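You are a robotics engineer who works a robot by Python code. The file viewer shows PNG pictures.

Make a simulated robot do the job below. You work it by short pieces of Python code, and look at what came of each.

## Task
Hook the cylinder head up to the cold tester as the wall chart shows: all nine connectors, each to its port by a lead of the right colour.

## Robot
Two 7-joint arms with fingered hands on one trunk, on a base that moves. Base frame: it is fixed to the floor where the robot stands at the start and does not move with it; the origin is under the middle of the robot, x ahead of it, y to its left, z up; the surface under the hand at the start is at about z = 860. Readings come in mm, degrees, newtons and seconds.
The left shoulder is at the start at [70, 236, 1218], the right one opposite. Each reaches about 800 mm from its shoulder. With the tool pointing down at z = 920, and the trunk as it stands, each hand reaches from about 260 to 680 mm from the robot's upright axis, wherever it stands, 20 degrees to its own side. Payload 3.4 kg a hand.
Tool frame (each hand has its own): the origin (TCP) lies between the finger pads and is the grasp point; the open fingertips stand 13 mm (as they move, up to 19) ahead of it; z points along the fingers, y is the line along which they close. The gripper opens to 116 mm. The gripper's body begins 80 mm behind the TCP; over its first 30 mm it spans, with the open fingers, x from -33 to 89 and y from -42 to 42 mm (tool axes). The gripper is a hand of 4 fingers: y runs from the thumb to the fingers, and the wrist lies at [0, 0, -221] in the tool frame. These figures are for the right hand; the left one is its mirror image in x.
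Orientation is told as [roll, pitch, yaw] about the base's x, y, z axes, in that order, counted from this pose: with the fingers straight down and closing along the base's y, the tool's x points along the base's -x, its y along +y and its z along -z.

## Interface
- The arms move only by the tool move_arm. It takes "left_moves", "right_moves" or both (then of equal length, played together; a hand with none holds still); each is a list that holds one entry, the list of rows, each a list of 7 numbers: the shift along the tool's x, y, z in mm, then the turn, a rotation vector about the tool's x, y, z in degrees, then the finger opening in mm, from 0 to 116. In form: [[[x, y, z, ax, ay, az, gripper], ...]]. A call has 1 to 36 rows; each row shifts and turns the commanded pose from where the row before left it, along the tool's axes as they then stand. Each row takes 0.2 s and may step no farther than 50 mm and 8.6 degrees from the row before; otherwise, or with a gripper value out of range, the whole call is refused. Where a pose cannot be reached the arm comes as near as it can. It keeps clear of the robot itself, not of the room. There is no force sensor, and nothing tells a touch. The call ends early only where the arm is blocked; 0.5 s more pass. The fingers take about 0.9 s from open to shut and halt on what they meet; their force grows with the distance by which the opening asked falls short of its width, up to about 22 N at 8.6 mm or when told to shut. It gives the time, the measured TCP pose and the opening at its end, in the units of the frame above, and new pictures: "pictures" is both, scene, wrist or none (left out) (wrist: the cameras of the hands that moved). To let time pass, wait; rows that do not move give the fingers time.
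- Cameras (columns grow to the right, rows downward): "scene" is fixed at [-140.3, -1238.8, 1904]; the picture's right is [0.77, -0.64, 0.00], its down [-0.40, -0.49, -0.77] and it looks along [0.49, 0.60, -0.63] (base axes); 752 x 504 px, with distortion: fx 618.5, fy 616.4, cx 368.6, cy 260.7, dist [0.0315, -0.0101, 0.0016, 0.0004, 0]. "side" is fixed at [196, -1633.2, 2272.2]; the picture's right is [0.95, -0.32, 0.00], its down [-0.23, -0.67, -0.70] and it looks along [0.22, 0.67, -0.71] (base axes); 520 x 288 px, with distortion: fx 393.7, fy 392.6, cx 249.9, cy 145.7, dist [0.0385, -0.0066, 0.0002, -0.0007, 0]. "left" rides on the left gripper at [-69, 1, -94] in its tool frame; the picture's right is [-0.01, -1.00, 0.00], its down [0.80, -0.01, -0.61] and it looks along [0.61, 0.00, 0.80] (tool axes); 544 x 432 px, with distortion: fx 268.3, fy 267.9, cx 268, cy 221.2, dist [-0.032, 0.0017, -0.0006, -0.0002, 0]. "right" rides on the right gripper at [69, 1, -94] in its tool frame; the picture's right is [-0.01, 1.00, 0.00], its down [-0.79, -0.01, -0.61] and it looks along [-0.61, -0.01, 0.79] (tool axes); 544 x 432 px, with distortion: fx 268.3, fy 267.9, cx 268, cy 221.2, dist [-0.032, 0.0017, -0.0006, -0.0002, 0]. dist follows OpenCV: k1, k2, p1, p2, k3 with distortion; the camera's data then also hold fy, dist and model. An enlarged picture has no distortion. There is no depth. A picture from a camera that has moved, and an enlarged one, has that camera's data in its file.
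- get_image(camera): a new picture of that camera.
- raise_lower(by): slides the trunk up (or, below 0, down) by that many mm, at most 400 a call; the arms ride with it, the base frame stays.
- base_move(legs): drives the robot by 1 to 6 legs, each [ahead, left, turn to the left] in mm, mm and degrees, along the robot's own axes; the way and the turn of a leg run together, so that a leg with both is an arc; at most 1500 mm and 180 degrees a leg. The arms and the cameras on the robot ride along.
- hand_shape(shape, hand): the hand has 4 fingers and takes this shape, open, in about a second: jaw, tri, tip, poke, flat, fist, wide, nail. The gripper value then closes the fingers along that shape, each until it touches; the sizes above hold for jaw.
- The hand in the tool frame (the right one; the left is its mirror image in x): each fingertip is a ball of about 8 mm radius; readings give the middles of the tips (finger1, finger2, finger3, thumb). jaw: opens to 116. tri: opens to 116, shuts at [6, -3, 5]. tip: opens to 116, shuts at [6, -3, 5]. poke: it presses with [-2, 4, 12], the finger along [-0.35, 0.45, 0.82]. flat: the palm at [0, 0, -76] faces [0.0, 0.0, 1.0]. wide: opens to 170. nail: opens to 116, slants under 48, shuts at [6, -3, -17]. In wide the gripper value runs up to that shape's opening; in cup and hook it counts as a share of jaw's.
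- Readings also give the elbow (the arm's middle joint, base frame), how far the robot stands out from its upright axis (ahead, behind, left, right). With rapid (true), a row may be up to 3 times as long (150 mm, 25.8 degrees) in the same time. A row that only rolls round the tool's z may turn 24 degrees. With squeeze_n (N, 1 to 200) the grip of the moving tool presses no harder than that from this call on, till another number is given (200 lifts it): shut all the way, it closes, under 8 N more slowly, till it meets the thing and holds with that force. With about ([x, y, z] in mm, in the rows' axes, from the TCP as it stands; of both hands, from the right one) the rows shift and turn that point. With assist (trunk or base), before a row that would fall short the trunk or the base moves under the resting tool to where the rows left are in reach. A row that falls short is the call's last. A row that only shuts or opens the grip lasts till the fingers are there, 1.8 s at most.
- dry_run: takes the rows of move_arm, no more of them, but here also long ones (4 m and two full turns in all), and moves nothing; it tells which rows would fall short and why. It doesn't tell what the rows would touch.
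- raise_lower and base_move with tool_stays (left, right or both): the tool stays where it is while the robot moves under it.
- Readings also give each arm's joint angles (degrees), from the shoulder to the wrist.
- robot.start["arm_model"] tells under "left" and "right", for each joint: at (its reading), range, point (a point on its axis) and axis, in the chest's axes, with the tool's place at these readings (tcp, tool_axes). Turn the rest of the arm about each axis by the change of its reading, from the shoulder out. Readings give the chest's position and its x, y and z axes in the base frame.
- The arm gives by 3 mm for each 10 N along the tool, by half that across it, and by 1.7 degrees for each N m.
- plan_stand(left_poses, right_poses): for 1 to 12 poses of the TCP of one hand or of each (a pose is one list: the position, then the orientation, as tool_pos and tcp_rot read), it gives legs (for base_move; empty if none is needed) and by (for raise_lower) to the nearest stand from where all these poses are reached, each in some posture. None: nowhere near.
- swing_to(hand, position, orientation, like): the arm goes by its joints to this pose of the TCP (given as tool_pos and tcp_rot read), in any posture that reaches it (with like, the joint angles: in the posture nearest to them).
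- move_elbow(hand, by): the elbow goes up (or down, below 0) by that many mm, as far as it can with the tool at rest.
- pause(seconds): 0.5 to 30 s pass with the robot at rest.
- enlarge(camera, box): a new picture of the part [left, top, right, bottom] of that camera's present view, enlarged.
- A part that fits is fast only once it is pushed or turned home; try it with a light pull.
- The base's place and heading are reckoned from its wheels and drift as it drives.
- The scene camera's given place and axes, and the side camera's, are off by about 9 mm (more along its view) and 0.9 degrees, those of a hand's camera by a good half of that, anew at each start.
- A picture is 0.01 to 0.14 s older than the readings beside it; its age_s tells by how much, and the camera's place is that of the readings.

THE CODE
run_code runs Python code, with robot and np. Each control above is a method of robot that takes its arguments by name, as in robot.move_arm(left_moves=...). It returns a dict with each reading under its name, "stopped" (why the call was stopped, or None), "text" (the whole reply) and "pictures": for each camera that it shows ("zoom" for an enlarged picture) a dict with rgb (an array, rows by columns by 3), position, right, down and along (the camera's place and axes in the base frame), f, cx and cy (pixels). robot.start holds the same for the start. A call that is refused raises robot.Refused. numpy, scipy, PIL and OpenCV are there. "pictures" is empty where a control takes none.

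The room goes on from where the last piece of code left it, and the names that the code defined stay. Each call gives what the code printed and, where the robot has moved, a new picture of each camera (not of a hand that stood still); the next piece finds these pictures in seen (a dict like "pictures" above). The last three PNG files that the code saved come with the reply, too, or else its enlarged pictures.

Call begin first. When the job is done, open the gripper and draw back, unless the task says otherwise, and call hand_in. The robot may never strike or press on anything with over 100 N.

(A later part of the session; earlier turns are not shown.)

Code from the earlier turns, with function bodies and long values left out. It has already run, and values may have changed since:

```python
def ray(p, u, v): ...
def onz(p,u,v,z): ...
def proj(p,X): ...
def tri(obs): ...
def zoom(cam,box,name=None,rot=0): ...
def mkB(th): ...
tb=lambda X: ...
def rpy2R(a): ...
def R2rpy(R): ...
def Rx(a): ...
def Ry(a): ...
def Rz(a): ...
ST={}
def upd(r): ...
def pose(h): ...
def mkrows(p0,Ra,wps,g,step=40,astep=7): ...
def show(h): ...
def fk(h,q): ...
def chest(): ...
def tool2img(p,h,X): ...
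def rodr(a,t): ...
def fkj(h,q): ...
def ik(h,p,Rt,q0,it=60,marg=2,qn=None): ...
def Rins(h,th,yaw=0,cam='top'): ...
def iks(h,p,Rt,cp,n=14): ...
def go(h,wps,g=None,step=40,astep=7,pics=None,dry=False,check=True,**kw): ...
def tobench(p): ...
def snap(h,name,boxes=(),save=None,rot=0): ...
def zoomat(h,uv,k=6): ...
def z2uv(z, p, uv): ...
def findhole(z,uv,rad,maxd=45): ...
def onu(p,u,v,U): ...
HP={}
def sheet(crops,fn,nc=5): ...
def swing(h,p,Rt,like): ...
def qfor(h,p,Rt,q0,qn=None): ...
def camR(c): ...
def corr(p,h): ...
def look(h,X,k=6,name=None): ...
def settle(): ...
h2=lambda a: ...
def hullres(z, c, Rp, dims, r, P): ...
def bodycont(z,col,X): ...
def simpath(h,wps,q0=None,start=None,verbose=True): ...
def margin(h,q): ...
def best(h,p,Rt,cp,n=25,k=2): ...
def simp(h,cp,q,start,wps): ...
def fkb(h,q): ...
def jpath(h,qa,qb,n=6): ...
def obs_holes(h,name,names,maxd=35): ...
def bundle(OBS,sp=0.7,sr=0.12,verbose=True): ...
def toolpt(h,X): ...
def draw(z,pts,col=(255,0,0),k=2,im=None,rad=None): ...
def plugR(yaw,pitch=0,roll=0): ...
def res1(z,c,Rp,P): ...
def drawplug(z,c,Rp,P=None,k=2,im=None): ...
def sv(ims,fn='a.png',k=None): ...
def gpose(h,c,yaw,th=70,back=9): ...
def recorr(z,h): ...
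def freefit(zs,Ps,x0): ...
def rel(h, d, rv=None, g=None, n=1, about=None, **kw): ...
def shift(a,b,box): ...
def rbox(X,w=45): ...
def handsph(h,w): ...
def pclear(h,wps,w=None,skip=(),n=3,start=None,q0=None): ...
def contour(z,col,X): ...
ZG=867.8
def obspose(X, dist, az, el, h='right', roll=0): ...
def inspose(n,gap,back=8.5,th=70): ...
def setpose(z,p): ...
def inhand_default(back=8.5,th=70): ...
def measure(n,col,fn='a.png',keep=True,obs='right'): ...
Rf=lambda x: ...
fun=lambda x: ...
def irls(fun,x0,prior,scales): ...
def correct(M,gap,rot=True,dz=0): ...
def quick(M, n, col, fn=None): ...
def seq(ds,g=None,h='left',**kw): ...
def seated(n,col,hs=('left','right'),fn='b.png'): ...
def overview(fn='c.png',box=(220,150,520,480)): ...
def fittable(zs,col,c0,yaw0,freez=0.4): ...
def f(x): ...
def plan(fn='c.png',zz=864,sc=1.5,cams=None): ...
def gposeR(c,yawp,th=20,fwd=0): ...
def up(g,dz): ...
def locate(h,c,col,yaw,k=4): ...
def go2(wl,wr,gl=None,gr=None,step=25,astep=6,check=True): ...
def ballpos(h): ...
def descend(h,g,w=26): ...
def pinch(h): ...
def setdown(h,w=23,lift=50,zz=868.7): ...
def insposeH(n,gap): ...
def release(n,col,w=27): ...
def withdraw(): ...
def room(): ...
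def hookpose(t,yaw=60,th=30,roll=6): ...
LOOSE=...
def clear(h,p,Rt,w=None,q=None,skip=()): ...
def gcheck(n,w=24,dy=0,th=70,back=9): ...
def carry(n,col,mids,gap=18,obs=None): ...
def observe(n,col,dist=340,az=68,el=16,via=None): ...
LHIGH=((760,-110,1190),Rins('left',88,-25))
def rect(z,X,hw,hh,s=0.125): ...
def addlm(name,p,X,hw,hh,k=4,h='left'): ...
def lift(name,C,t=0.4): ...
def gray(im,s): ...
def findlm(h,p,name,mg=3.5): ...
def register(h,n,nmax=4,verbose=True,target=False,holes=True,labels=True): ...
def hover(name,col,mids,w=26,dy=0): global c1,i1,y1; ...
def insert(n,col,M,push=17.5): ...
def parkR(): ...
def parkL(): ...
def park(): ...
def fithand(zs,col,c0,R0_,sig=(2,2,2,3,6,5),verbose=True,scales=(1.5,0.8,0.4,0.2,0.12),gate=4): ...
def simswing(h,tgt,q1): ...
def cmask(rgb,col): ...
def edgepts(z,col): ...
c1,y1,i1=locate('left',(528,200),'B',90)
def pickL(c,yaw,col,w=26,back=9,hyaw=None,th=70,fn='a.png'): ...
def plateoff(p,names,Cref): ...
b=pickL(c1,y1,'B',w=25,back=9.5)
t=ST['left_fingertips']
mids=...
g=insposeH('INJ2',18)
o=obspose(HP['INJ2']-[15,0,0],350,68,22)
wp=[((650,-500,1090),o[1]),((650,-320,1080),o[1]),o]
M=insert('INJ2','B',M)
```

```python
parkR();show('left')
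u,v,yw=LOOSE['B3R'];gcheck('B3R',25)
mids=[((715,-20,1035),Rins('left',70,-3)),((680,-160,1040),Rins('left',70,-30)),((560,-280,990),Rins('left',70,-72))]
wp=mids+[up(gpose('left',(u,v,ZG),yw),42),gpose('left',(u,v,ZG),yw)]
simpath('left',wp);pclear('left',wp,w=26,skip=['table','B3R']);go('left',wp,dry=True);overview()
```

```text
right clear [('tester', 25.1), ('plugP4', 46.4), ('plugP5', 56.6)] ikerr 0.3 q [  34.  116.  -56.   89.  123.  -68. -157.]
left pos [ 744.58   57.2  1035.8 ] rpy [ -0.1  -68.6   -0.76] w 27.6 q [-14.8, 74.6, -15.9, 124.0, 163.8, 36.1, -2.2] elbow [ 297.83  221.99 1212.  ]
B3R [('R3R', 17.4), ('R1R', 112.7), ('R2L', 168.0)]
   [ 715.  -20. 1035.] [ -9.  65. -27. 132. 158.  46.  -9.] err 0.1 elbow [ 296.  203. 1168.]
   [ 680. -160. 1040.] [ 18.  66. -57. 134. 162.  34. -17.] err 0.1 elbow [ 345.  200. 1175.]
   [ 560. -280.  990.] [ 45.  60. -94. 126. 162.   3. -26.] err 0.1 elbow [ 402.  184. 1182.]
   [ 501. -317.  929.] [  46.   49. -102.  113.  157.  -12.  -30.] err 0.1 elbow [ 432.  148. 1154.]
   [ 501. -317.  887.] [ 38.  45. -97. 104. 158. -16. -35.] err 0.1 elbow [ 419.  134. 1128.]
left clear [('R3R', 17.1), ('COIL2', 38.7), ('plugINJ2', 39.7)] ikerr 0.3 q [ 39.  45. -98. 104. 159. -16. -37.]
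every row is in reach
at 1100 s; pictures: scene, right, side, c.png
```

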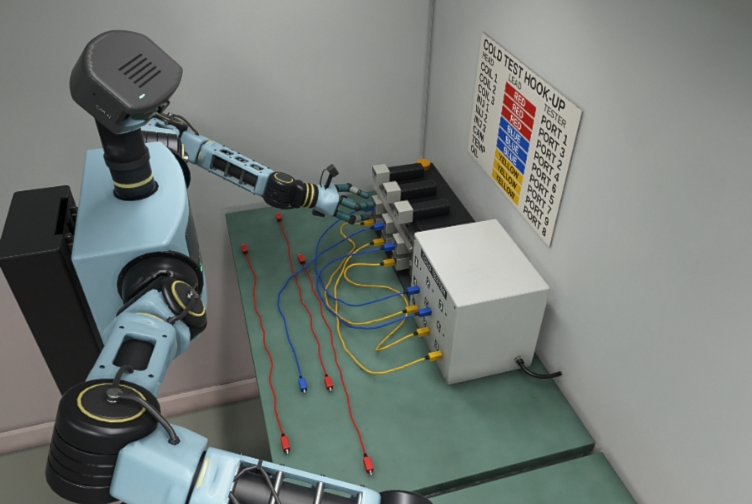

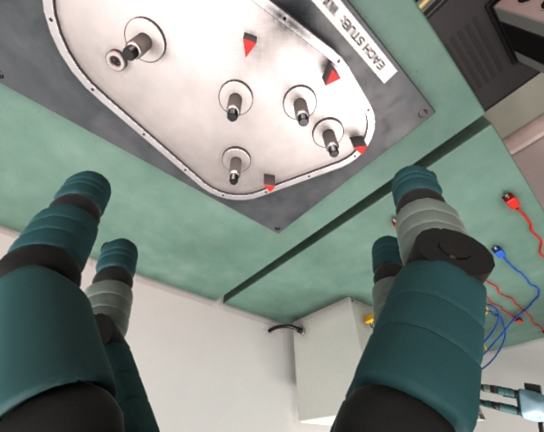

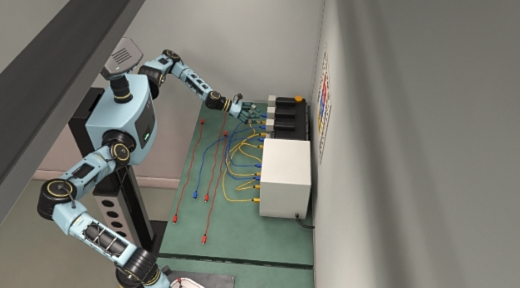

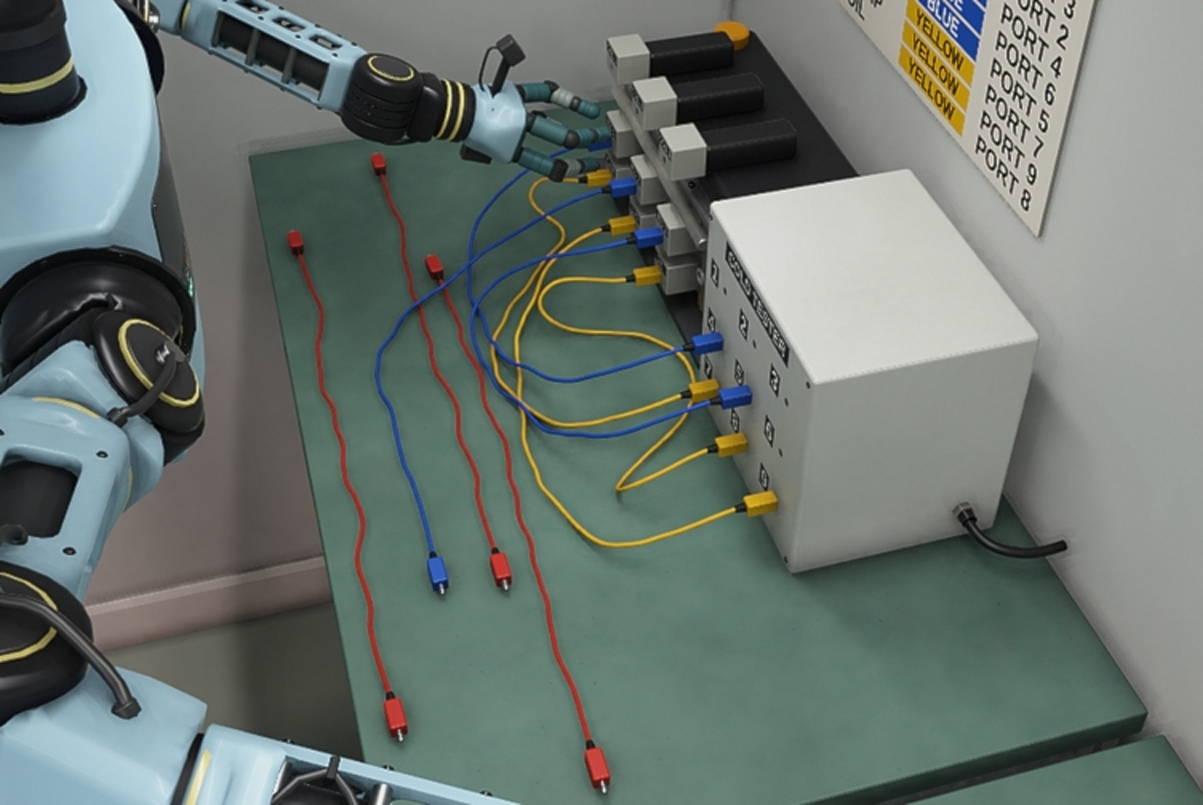

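```python
hover('B3R','B',mids,w=25)
```

```text
B3R [('R3R', 17.4), ('R1R', 112.7), ('R2L', 168.0)]
left clear [('B3R', 31.4), ('COIL2', 38.7), ('R3R', 39.6)] ikerr 0.3 q [  47.   49. -103.  113.  159.  -11.  -31.]
plug on table [ 501.93 -325.2   865.8   -89.63] inliers [0.79]
left pos [ 502.81 -316.12  928.3 ] rpy [  0.3  -70.   -90.06] w 24.7 q [38.5, 50.2, -93.5, 113.5, 137.4, -13.9, -13.6] elbow [ 413.17  149.27 1141.3 ]
at 1105 s; pictures: scene, left, side, a.png
```

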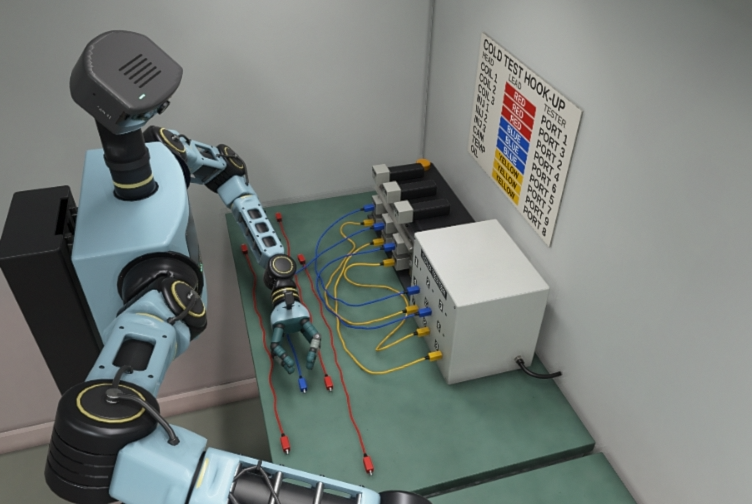

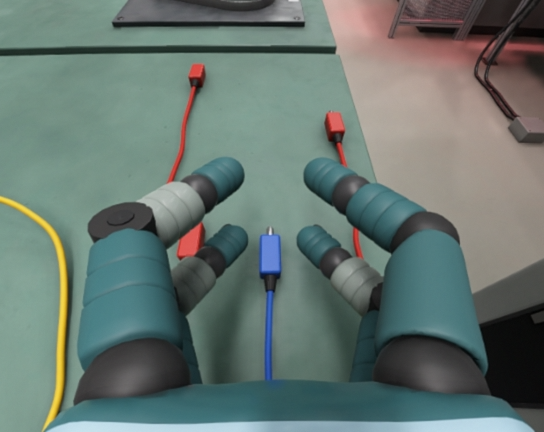

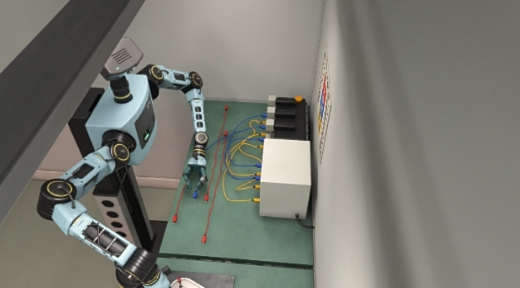

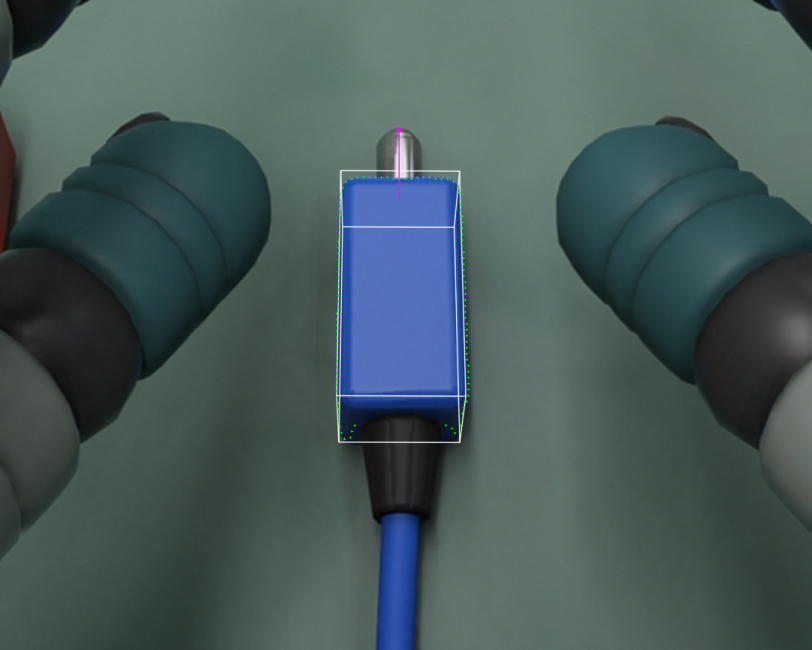

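```python
del LOOSE['B3R']
b=pickL(c1,y1,'B',w=25,back=10.3)
t=ST['left_fingertips'];assert -11<b[0]<-7 and abs(t[1][1]+t[2][1])<4
mids=[gpose('left',(505,-335,950),-90),gpose('left',(525,-400,1010),-86),gpose('left',(612,-465,1025),-72),gpose('left',(700,-482,1015),-52),gpose('left',(730,-425,992),-22)]
g=insposeH('P6',18);wp=mids+[(g[0]+[-25,0,8],g[1]),g,insposeH('P6',-10)]
q,e,_=simpath('left',wp);pclear('left',wp,w=10,skip=['table'],n=5)
```

```text
plug on table [ 502.34 -324.52  865.8   -89.46] inliers [0.94]
ball [ 504.01 -314.07  868.68]
tips [[-19.0, 2.3, 1.4], [18.6, 10.9, 3.5], [20.0, -12.2, 4.0], [-19.7, -7.3, 0.9]]
  plug [ 504.13 -323.07  892.28] rpy [ -1.04  -0.15 -89.76] inl [0.83]
ball in plug [-9.57 -0.34  1.52]
   [ 505. -329.  969.] [  50.   50. -101.  119.  133.   -9.   -1.] err 0.1 elbow [ 438.  150. 1167.]
   [ 525. -394. 1029.] [  77.   34. -118.  123.  142.   11.   12.] err 0.1 elbow [ 522.   91. 1232.]
   [ 610. -459. 1044.] [  84.   16. -117.  109.  157.   24.   16.] err 0.1 elbow [ 556.   12. 1255.]
   [ 696. -477. 1034.] [  99.   -7. -135.   95.  162.   43.   49.] err 7.8 elbow [ 559.  -92. 1319.]
   [ 724. -423. 1011.] [ 22.  -1. -64.  92. 146.  55. -32.] err 24.7 elbow [ 404.  -70. 1049.]
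   [ 727. -361. 1001.] [ 17.  -6. -62.  89. 129.  71. -21.] err 24.7 elbow [ 380.  -94. 1043.]
   [ 752. -361.  993.] [ 19.  -7. -60.  84. 130.  68. -20.] err 24.7 elbow [ 393.  -99. 1049.]
   [ 780. -361.  993.] [ 23.  -9. -58.  78. 132.  65. -19.] err 24.7 elbow [ 408. -106. 1058.]
left clear [('tester', 1.2), ('plugP5', 22.3), ('R3R', 39.8), ('plugP9', 46.0), ('plugP8', 63.2)] ikerr 11.0 q [ 31.  -4. -67.  78. 140.  70. -13.]
at 1117 s; pictures: scene, left, side, a.png
```

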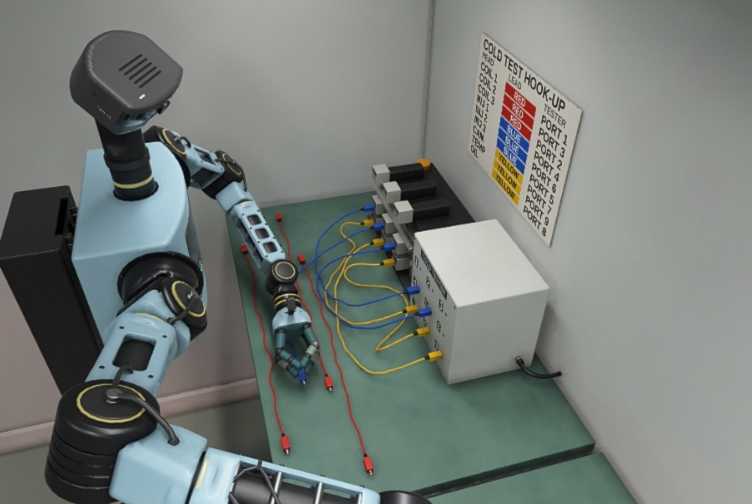

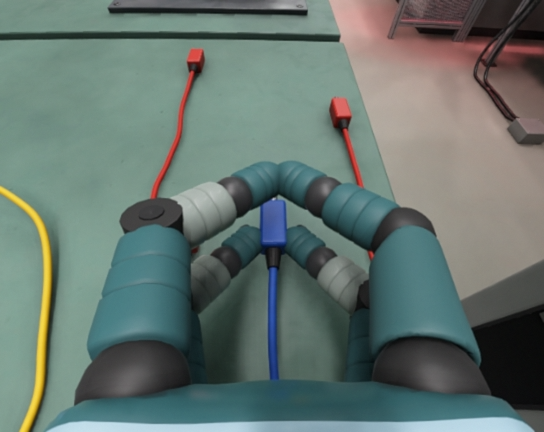

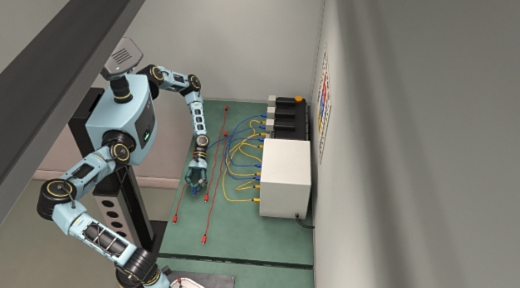

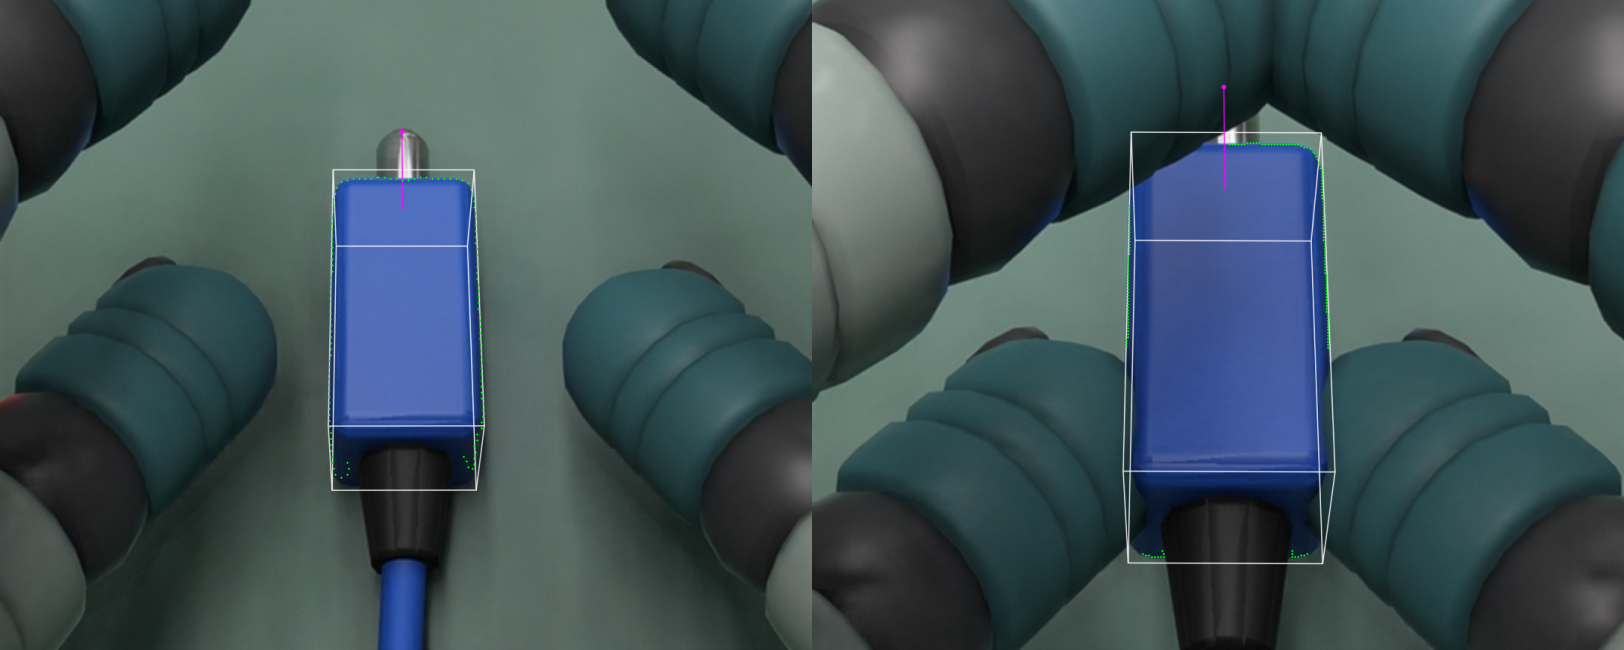

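```python
mids=[gpose('left',(505,-335,950),-90),gpose('left',(525,-400,1010),-86),gpose('left',(612,-465,1025),-74),gpose('left',(690,-478,990),-64),gpose('left',(715,-470,955),-44),gpose('left',(728,-425,958),-18)]
g=insposeH('P6',18);wp=mids+[(g[0]+[-25,0,8],g[1]),g,insposeH('P6',-10)]
q,e,_=simpath('left',wp)
if e<3:
    carry('P6','B',mids);overview()
```

```text
[ 505. -329.  969.] [  50.   50. -101.  119.  133.   -9.   -1.] err 0.1 elbow [ 438.  150. 1167.]
   [ 525. -394. 1029.] [  77.   34. -118.  123.  142.   11.   12.] err 0.1 elbow [ 522.   91. 1232.]
   [ 610. -459. 1044.] [  83.   17. -117.  108.  156.   21.   17.] err 0.1 elbow [ 555.   15. 1253.]
   [ 687. -472. 1009.] [  76.   10. -114.   91.  155.   22.   19.] err 0.1 elbow [ 553.  -17. 1222.]
   [ 710. -466.  974.] [  68.    4. -113.   86.  162.   44.   14.] err 0.1 elbow [ 539.  -48. 1183.]
   [ 722. -423.  977.] [  54.    1. -101.   85.  162.   71.    6.] err 0.3 elbow [ 509.  -65. 1134.]
   [ 727. -361. 1001.] [ 52.   1. -95.  89. 162.  90.   6.] err 0.3 elbow [ 503.  -62. 1126.]
   [ 752. -361.  993.] [ 52.   1. -94.  84. 162.  85.   6.] err 0.3 elbow [ 503.  -66. 1126.]
   [ 780. -361.  993.] [ 52.  -0. -91.  78. 162.  80.   5.] err 0.3 elbow [ 504.  -71. 1129.]
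left clear [('tester', 29.2), ('plugP5', 38.9), ('R3R', 39.8)] ikerr 0.3 q [ 53.   1. -95.  84. 163.  85.   7.]
left pos [ 751.87 -360.29  993.3 ] rpy [ -0.4  -70.1    1.04] w 10.7 q [35.6, 0.2, -77.8, 84.8, 145.6, 78.9, -6.6] elbow [ 455.    -70.05 1079.9 ]
at 1127 s; pictures: scene, left, side, c.png
```

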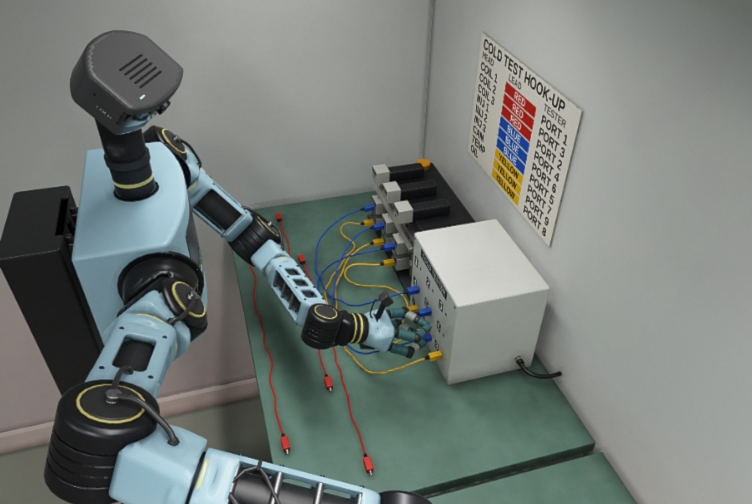

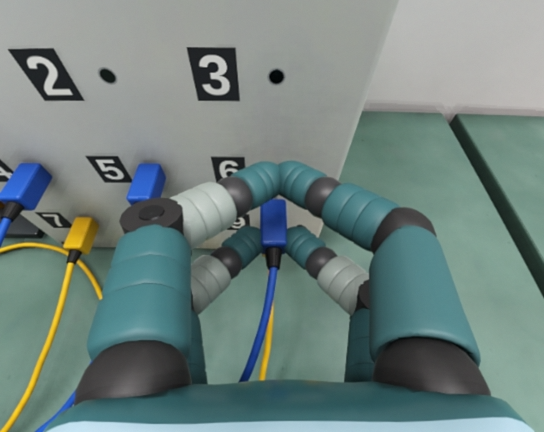

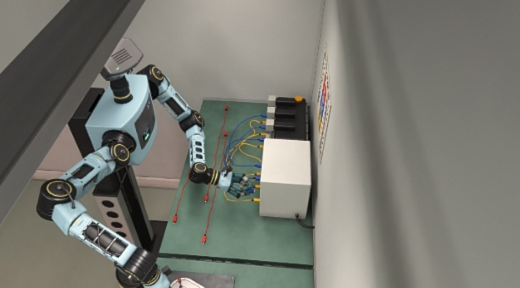

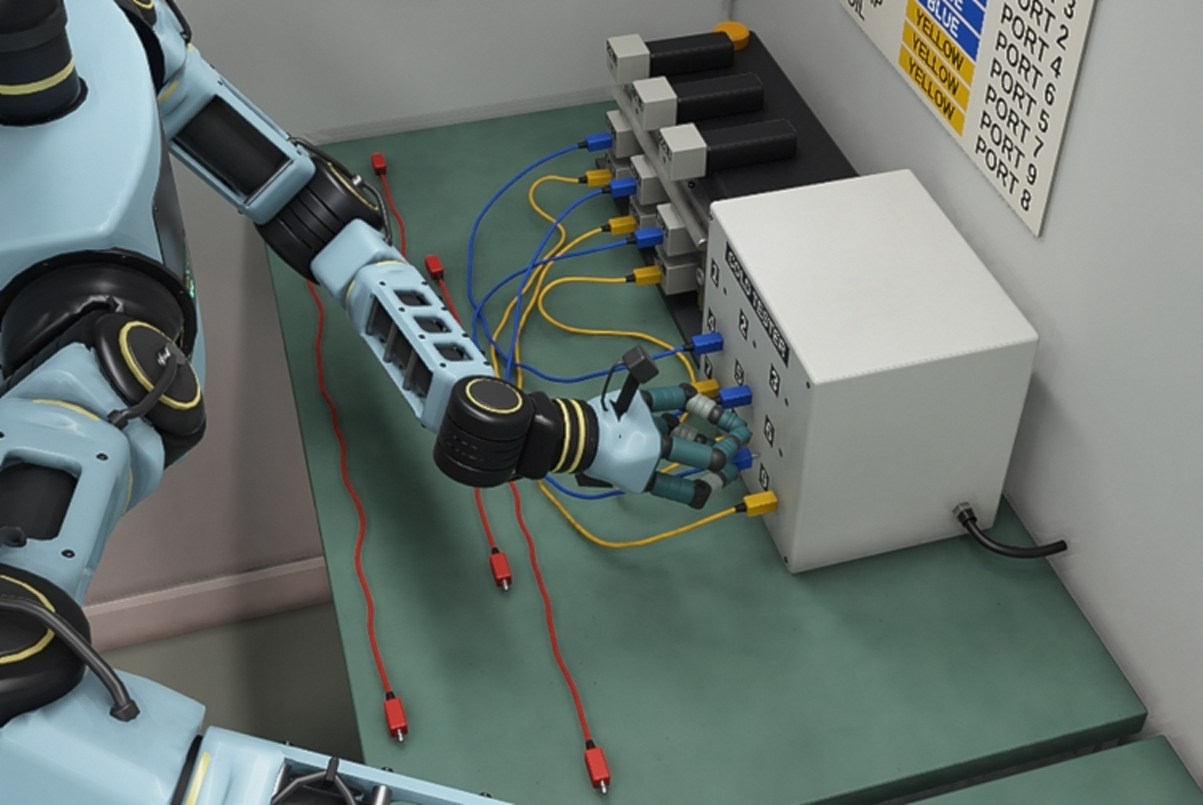

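```python
M=observe('P6','B',310,72,23)
```

```text
right clear [('tester', 117.1), ('table', 165.1), ('R2R', 165.9)] ikerr 0.3 q [  44.   60.  -42.   97.   91.  -77. -136.]
  left P3:0.87 P2:0.87 LP3:1.00 LP5:0.98 d [ 0.16 -0.17 -0.67 -0.   -0.06 -0.04] res 0.8
  right P3:0.96 P2:0.97 P1:0.98 LP6:0.98 LP3:0.97 d [ 0.12  0.42  0.01  0.09  0.07 -0.08] res 0.4
  plug [ 758.88 -361.02  974.63] rpy [-0.66 -1.71  0.04] inl [0.88, 0.92]
P6 tip-hole [-17.49  -0.45   2.77] yaw -0.33 nose up 1.71 ball in plug [-10.1    0.37   0.14]
at 1143 s; pictures: scene, right, side, b.png
```

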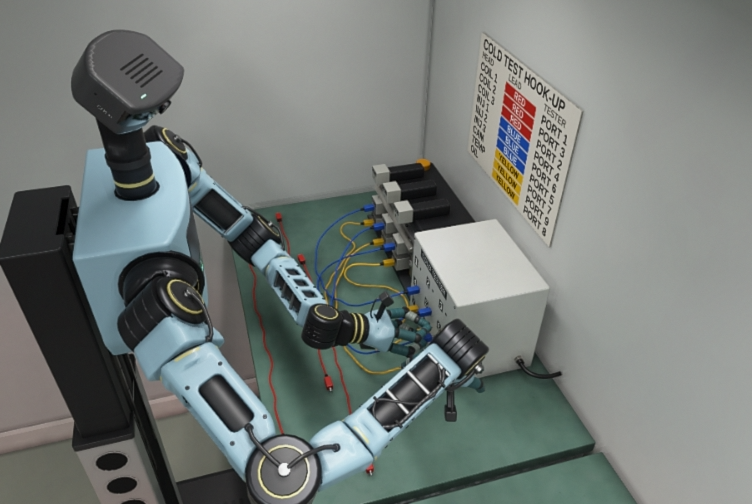

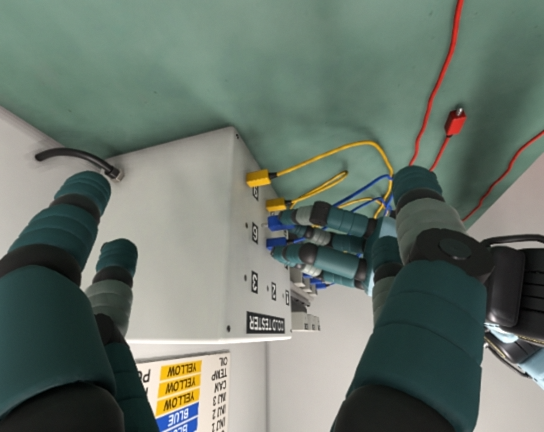

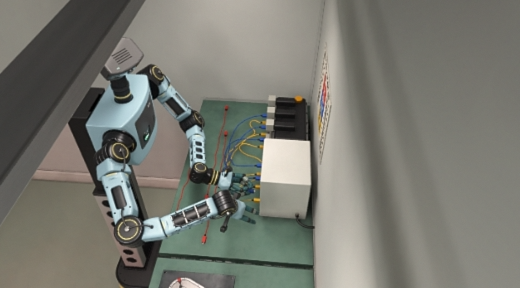

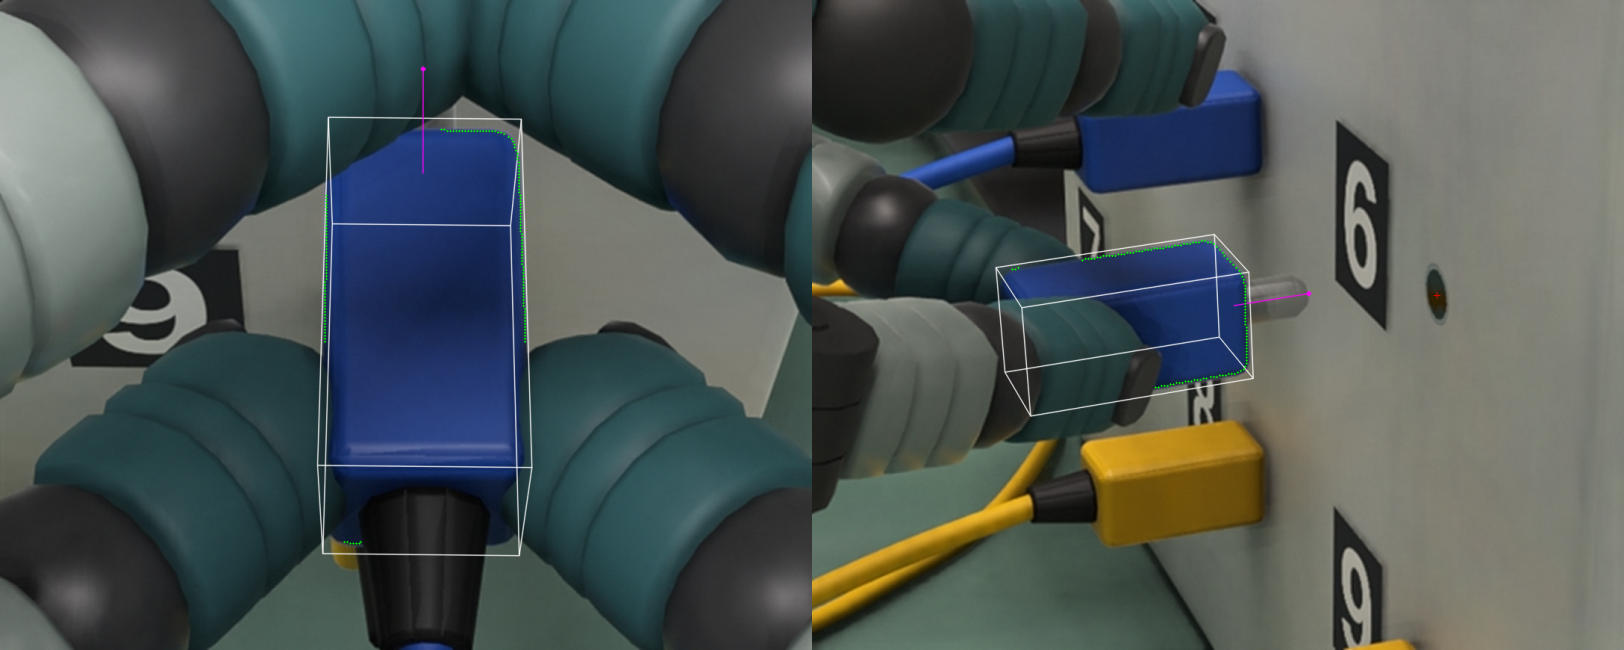

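```python
M=insert('P6','B',M); release('P6','B'); withdraw(); parkR()
wp=[((720,-300,1060),Rins('left',72,-5)),((715,-150,1120),Rins('left',85,-15)),LHIGH]
q,e,_=simpath('left',wp)
if e<3 and q[1]<85 and pclear('left',wp)>8: go('left',wp)
show('left');plan()
```

```text
left P3:0.85 P2:0.86 LP3:0.99 LP5:0.98 d [-0.11  0.   -1.15  0.02 -0.07 -0.03] res 0.7
  right P3:0.92 P2:0.97 P1:0.99 LP3:0.97 CT4:0.98 d [ 0.12  0.41 -0.13  0.09  0.06 -0.08] res 0.4
  plug [ 772.96 -361.64  972.62] rpy [-0.94  0.29  1.17] inl [0.78, 0.91]
P6 tip-hole [-3.41 -0.68 -0.07] yaw 0.8 nose up -0.29 ball in plug [-9.74 -0.45 -0.51]
  left P3:0.89 P2:0.88 LP3:0.99 LP5:0.97 d [-0.25 -0.58  0.22  0.05 -0.07 -0.04] res 1.0
  right P3:0.93 P2:0.97 P1:1.00 LP3:0.97 CT4:0.98 d [ 0.07  0.32 -0.13  0.09  0.08 -0.08] res 0.4
  plug [ 778.72 -360.92  972.7 ] rpy [-1.09  0.27  1.83] inl [0.76, 0.88]
P6 tip-hole [2.35 0.27 0.02] yaw 1.46 nose up -0.27 ball in plug [-7.42  0.35 -0.36]
  left P3:0.89 P2:0.89 LP3:0.99 LP5:0.95 d [ 0.49 -0.13  0.16  0.16  0.02 -0.06] res 1.5
  right P3:0.92 P2:0.99 P1:0.99 LP3:0.97 CT4:0.98 d [ 0.09  0.37 -0.17  0.1   0.08 -0.08] res 0.5
  plug [ 786.29 -360.79  972.62] rpy [-1.43 -0.82  1.44] inl [0.8, 0.87]
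P6 tip-hole [9.93 0.19 0.39] yaw 1.07 nose up 0.82 ball in plug [-9.06 -0.05 -0.82]
tips [[-19.0, 2.3, 1.4], [18.6, 10.9, 3.5], [20.0, -12.2, 4.0], [-19.7, -7.3, 0.9]]
  left P3:0.87 P2:0.87 LP3:0.99 LP5:0.96 d [ 0.74  0.   -0.77  0.06 -0.   -0.04] res 0.6
  right P3:0.92 P2:0.98 P1:0.99 LP3:0.97 CT4:0.98 d [ 0.05  0.34 -0.11  0.08  0.08 -0.07] res 0.4
  plug [ 786.16 -360.71  972.44] rpy [-1.56 -0.72  1.54] inl [0.81, 0.92]
P6 tip-hole [9.79 0.31 0.17] yaw 1.17 nose up 0.72 ball in plug [-9.17 -0.04 -0.09]
P6 seated depth [ 9.81 -0.04  0.37] rpy [-1.02 -1.07  0.15]
right clear [('tester', 128.3), ('plugP6', 164.0), ('R2R', 164.3)] ikerr 0.3 q [  32.  117.  -56.   91.  124.  -67. -156.]
   [ 720. -300. 1060.] [ 27.  15. -68. 113. 145.  78. -23.] err 0.0 elbow [ 423.    3. 1060.]
   [ 715. -150. 1120.] [ 20.  58. -56. 137. 145.  52.  -6.] err 0.0 elbow [ 362.  178. 1149.]
   [ 760. -110. 1190.] [ 29.  72. -47. 132. 159.  29.  -1.] err 0.0 elbow [ 358.  212. 1217.]
left clear [('tester', 41.6), ('plugP6', 42.7), ('plugP5', 51.3)] ikerr 0.0 q [ 30.  72. -47. 132. 159.  29.  -0.]
left pos [ 760.03 -110.58 1189.3 ] rpy [ -4.3  -87.8  -20.46] w 26.8 q [29.7, 72.4, -47.8, 132.7, 158.9, 29.3, -0.3] elbow [ 358.59  213.75 1217.9 ]
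at 1209 s; pictures: scene, right, left, side, a.png, b.png, c.png
```

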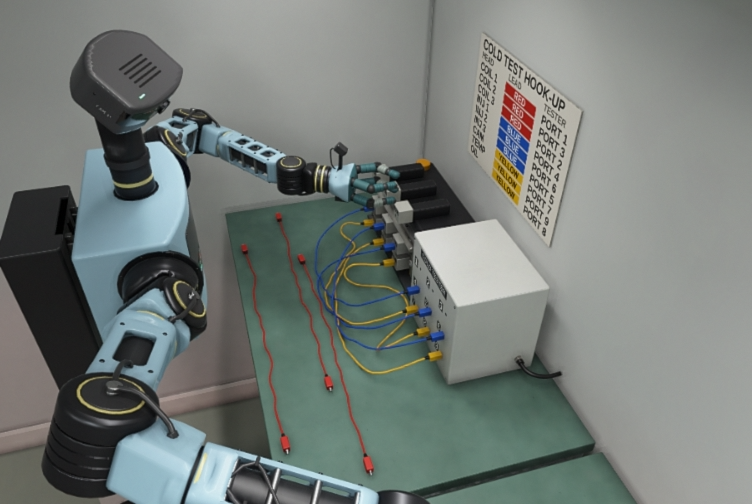

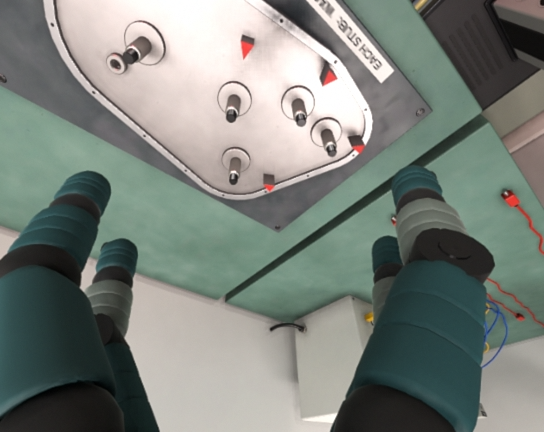

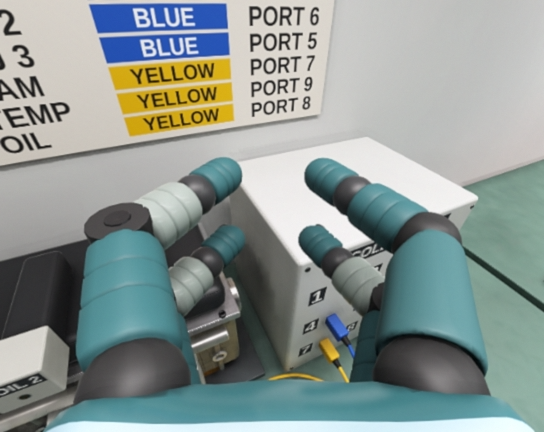

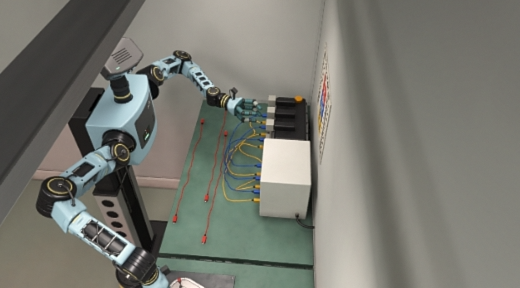

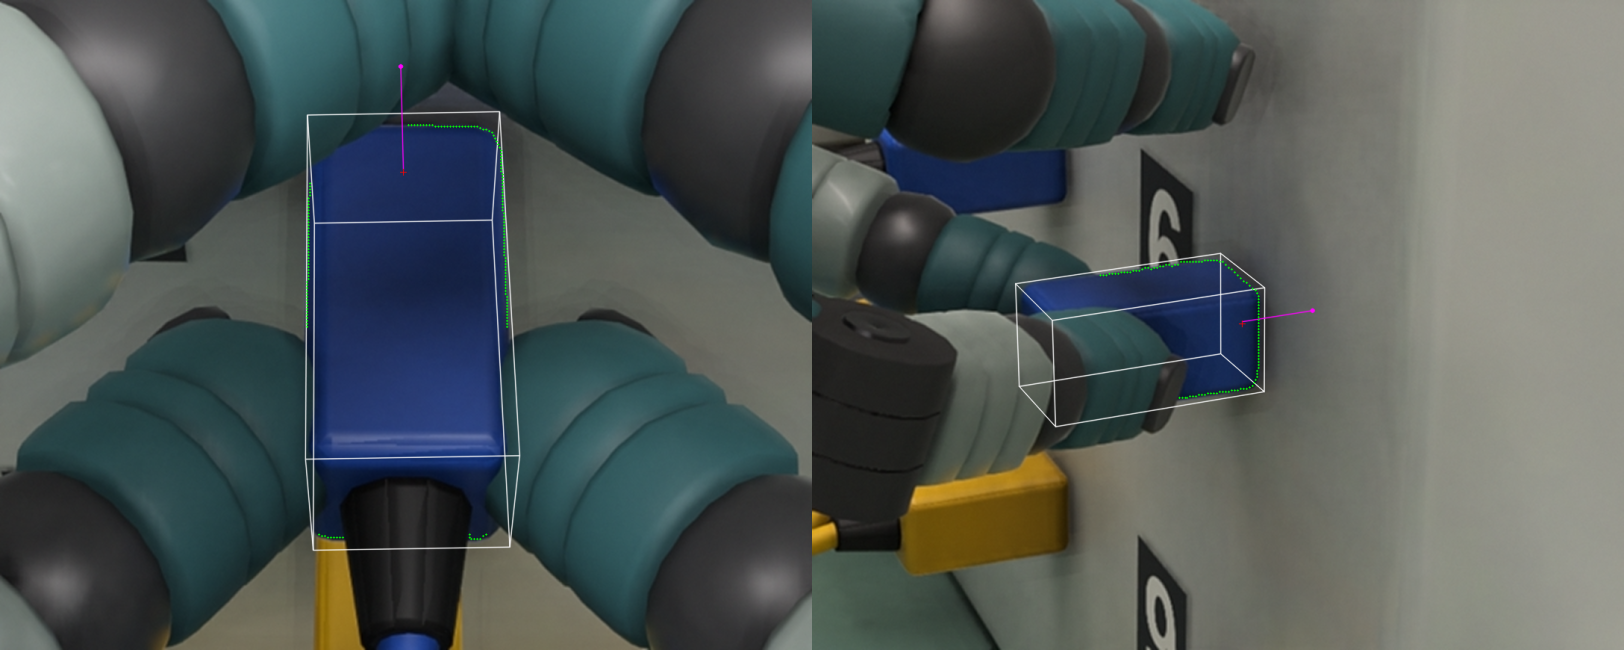

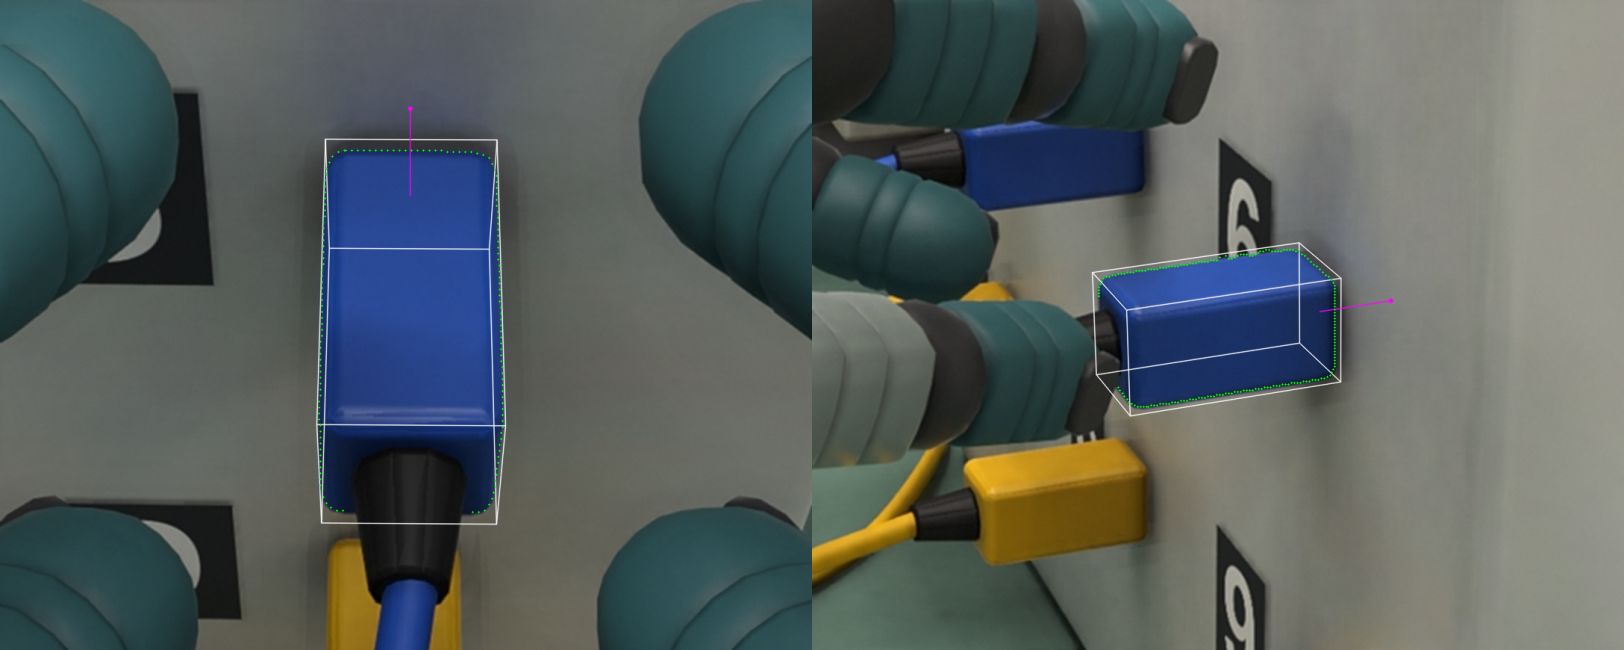

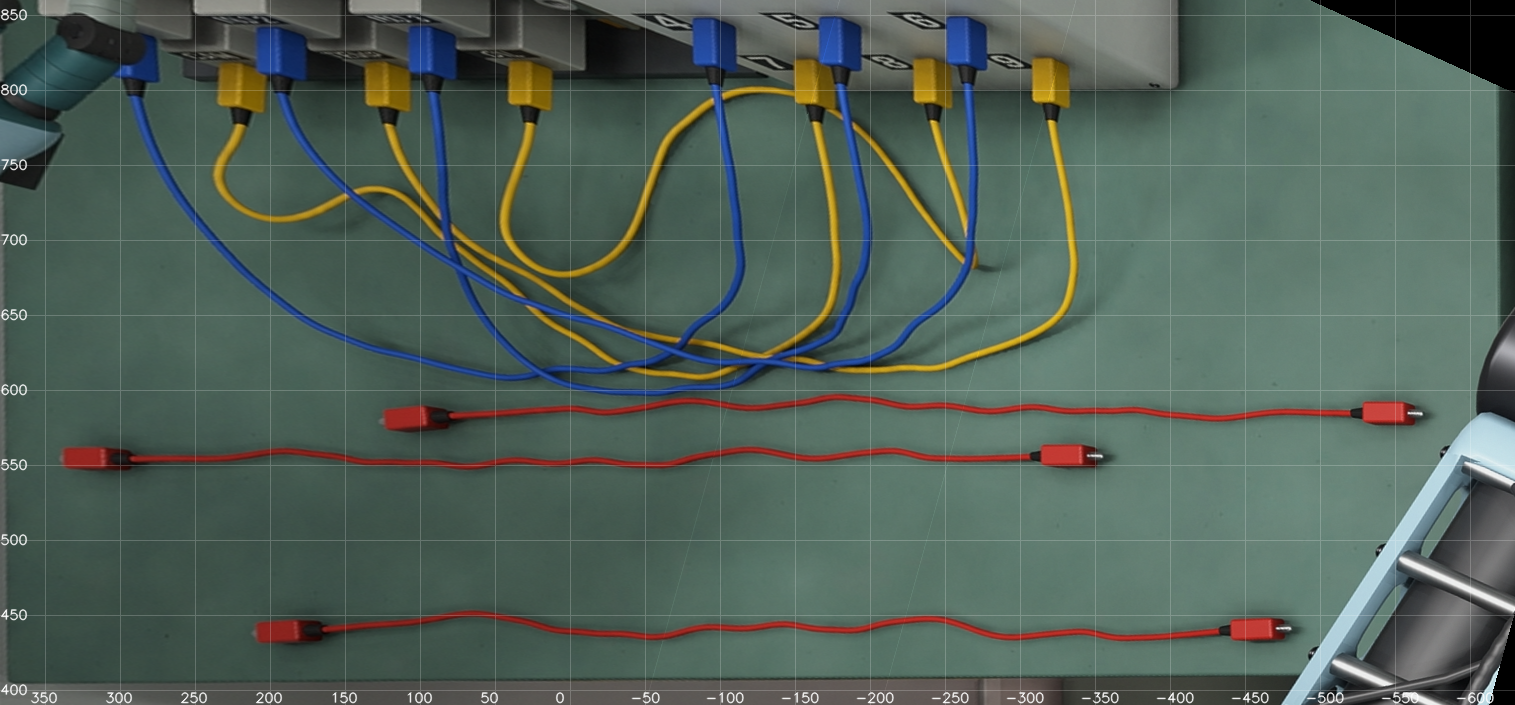

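```python
_chest=chest;DZ=[0]
def chest():
    c,R=_chest();return c+np.array([0,0,DZ[0]]),R
print(chest()[0])
inhand_default(9.5)
def ins(n): 
    g=insposeH(n,18);return [(g[0]+[-25,0,8],g[1]),g,insposeH(n,-12)]
G=lambda u,v,z,y:gpose('left',(u,v,z),y)
tests={'R2R-P1':([50,6,-104,77,140,-6,0],[G(584,-543,868,-90),G(590,-510,960,-88),G(640,-450,1030,-72),G(700,-370,1050,-50),G(725,-280,1055,-20)]+ins('P1')),
'R2L-COIL1':([-5,25,-28,100,135,112,16],[G(581,104,868,90),G(585,115,960,88),G(660,200,1060,62),G(720,190,1085,25)]+ins('COIL1')),
'R3L-COIL3':([-15,40,-10,95,150,95,25],[G(554,312,868,90),G(560,280,950,88),G(620,200,1060,65),G(700,80,1090,30),G(722,0,1085,8)]+ins('COIL3')),
'R3R-P2':([40,40,-95,100,135,-15,-10],[G(556,-333,868,-90),G(565,-345,960,-88),G(660,-400,1040,-66),G(720,-360,1050,-30)]+ins('P2')),
'R1L-COIL2':([-30,15,0,105,120,95,10],[G(439,183,868,90),G(445,260,900,90),G(560,220,1040,70),G(680,140,1090,35),G(722,80,1085,10)]+ins('COIL2')),
'R1R-P3':([45,35,-105,110,135,0,-8],[G(441,-350,868,-90),G(470,-360,960,-88),G(600,-450,1030,-74),G(700,-470,1030,-50),G(728,-420,1040,-18)]+ins('P3'))}
for dz in(0,50,100):
    DZ[0]=dz;print('trunk',dz)
    for k,(q0,wp) in tests.items():
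        c,Rc=chest();q,e0,_=ik('left',Rc.T@(wp[0][0]-c),Rc.T@wp[0][1],q0)
        q1,e,ev=simpath('left',wp[1:],q0=q,start=wp[0],verbose=False);print('  ',k,np.round(q),round(e0,1),'->',np.round(q1),round(e,1),'elbow v max',round(ev[:,1].max()))
DZ[0]=0
```

```text
[ 223.74 -278.71 1298.8 ]
trunk 0
   R2R-P1 [ 41.  -2. -91.  59. 137. -19.  -9.] 0.0 -> [ 16.  16. -46. 112. 149.  66. -35.] 24.1 elbow v max 97
   R2L-COIL1 [ -1.  15. -27.  90. 128. 112.  17.] 0.1 -> [-63.  88.  36. 113. 160.  23.  17.] 38.5 elbow v max 234
   R3L-COIL3 [-11.  40. -13.  90. 150.  93.  22.] 0.0 -> [ 56.  69. -87. 125. 162.  56.   9.] 15.1 elbow v max 219
   R3R-P2 [ 34.  39. -85.  94. 139. -25. -17.] 0.1 -> [ 10.  -6. -42. 101. 134.  60. -43.] 46.3 elbow v max 134
   R1L-COIL2 [-36.  11.  -5. 113. 118.  93.  16.] 0.1 -> [-53. 109.  19. 122. 162.  44.  31.] 20.7 elbow v max 234
   R1R-P3 [ 25.  44. -92. 110. 130.  -9. -17.] 0.0 -> [ 16. -17. -47.  86. 127.  62. -36.] 83.6 elbow v max 135
trunk 50
   R2R-P1 [ 32. -11. -78.  38. 134. -30. -23.] 0.0 -> [ 52.  30. -90. 105. 161.  76.   5.] 0.2 elbow v max 90
   R2L-COIL1 [  3.  14. -31.  77. 133. 108.  27.] 0.0 -> [-56. 103.  14. 107. 138.  32.  51.] 5.6 elbow v max 233
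   R3L-COIL3 [ -6.  36. -18.  77. 147.  87.  27.] 0.1 -> [ 25.  61. -56. 119. 162.  52.  -5.] 0.3 elbow v max 191
   R3R-P2 [ 27.  33. -79.  82. 139. -31. -25.] 0.0 -> [ 39.  14. -77.  94. 153.  75.  -7.] 3.7 elbow v max 120
   R1L-COIL2 [-32.  10.  -6. 101. 118.  90.  24.] 0.1 -> [ 10.  72. -39. 116. 162.  36.   1.] 0.2 elbow v max 218
   R1R-P3 [ 13.  38. -80.  97. 129. -18. -25.] 0.1 -> [ 38.  -2. -74.  79. 148.  75.  -8.] 6.1 elbow v max 130
trunk 100
   R2R-P1 [ 30. -18. -77.  22. 142. -33. -37.] 17.6 -> [ 51.  28. -95.  97. 157.  73.  12.] 0.2 elbow v max 80
   R2L-COIL1 [  7.  10. -32.  60. 133. 101.  35.] 0.2 -> [ -6.  70. -24. 100. 143.  18.  17.] 0.1 elbow v max 225
   R3L-COIL3 [  0.  30. -22.  61. 143.  80.  34.] 0.1 -> [  7.  49. -39. 112. 154.  43. -12.] 0.0 elbow v max 182
   R3R-P2 [ 22.  25. -74.  66. 140. -38. -34.] 0.1 -> [ 49.  13. -94.  86. 158.  76.  10.] 0.1 elbow v max 99
   R1L-COIL2 [-26.   9.  -8.  86. 117.  86.  32.] 0.0 -> [ -7.  52. -18. 108. 162.  28. -20.] 0.0 elbow v max 178
   R1R-P3 [  6.  30. -71.  83. 130. -27. -34.] 0.0 -> [ 51.  -3. -96.  70. 161.  76.  12.] 0.1 elbow v max 115
at 1209 s; pictures: none, as the robot has not moved
```

```python
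mids=[((710,-130,1125),Rins('left',85,-22)),((670,-270,1070),Rins('left',75,-50)),((615,-450,995),Rins('left',70,-78))]
u,v,yw=LOOSE['R2R'];simpath('left',mids+[up(gpose('left',(u,v,ZG),yw),42),gpose('left',(u,v,ZG),yw)])
hover('R2R','R',mids)
```

```text
[ 710. -130. 1125.] [ 18.  69. -52. 137. 144.  40.   2.] err 0.0 elbow [ 343.  207. 1190.]
   [ 670. -270. 1070.] [ 52.  57. -87. 128. 162.  24. -11.] err 0.1 elbow [ 428.  173. 1191.]
   [ 615. -450.  995.] [  65.   21. -106.  100.  162.    8.   -7.] err 0.1 elbow [ 528.   34. 1181.]
   [ 584. -537.  929.] [  54.    1. -102.   70.  157.  -10.  -12.] err 0.1 elbow [ 508.  -62. 1132.]
   [ 584. -537.  887.] [ 46.  -2. -97.  59. 154. -17. -19.] err 0.1 elbow [ 483.  -79. 1106.]
R2R [('R3R', 34.2), ('R1R', 85.4), ('plugP6', 114.8)]
left clear [('R2R', 31.6), ('table', 43.0), ('tester', 74.2)] ikerr 0.3 q [  54.    1. -103.   70.  159.  -10.  -14.]
plug on table [ 584.34 -546.97  865.8   -90.52] inliers [0.97]
left pos [ 585.39 -538.17  925.4 ] rpy [  0.9  -70.   -90.76] w 26.6 q [48.8, 2.4, -95.8, 70.4, 133.0, -12.6, 4.0] elbow [ 493.82  -58.22 1116.2 ]
at 1213 s; pictures: scene, left, side, a.png
```

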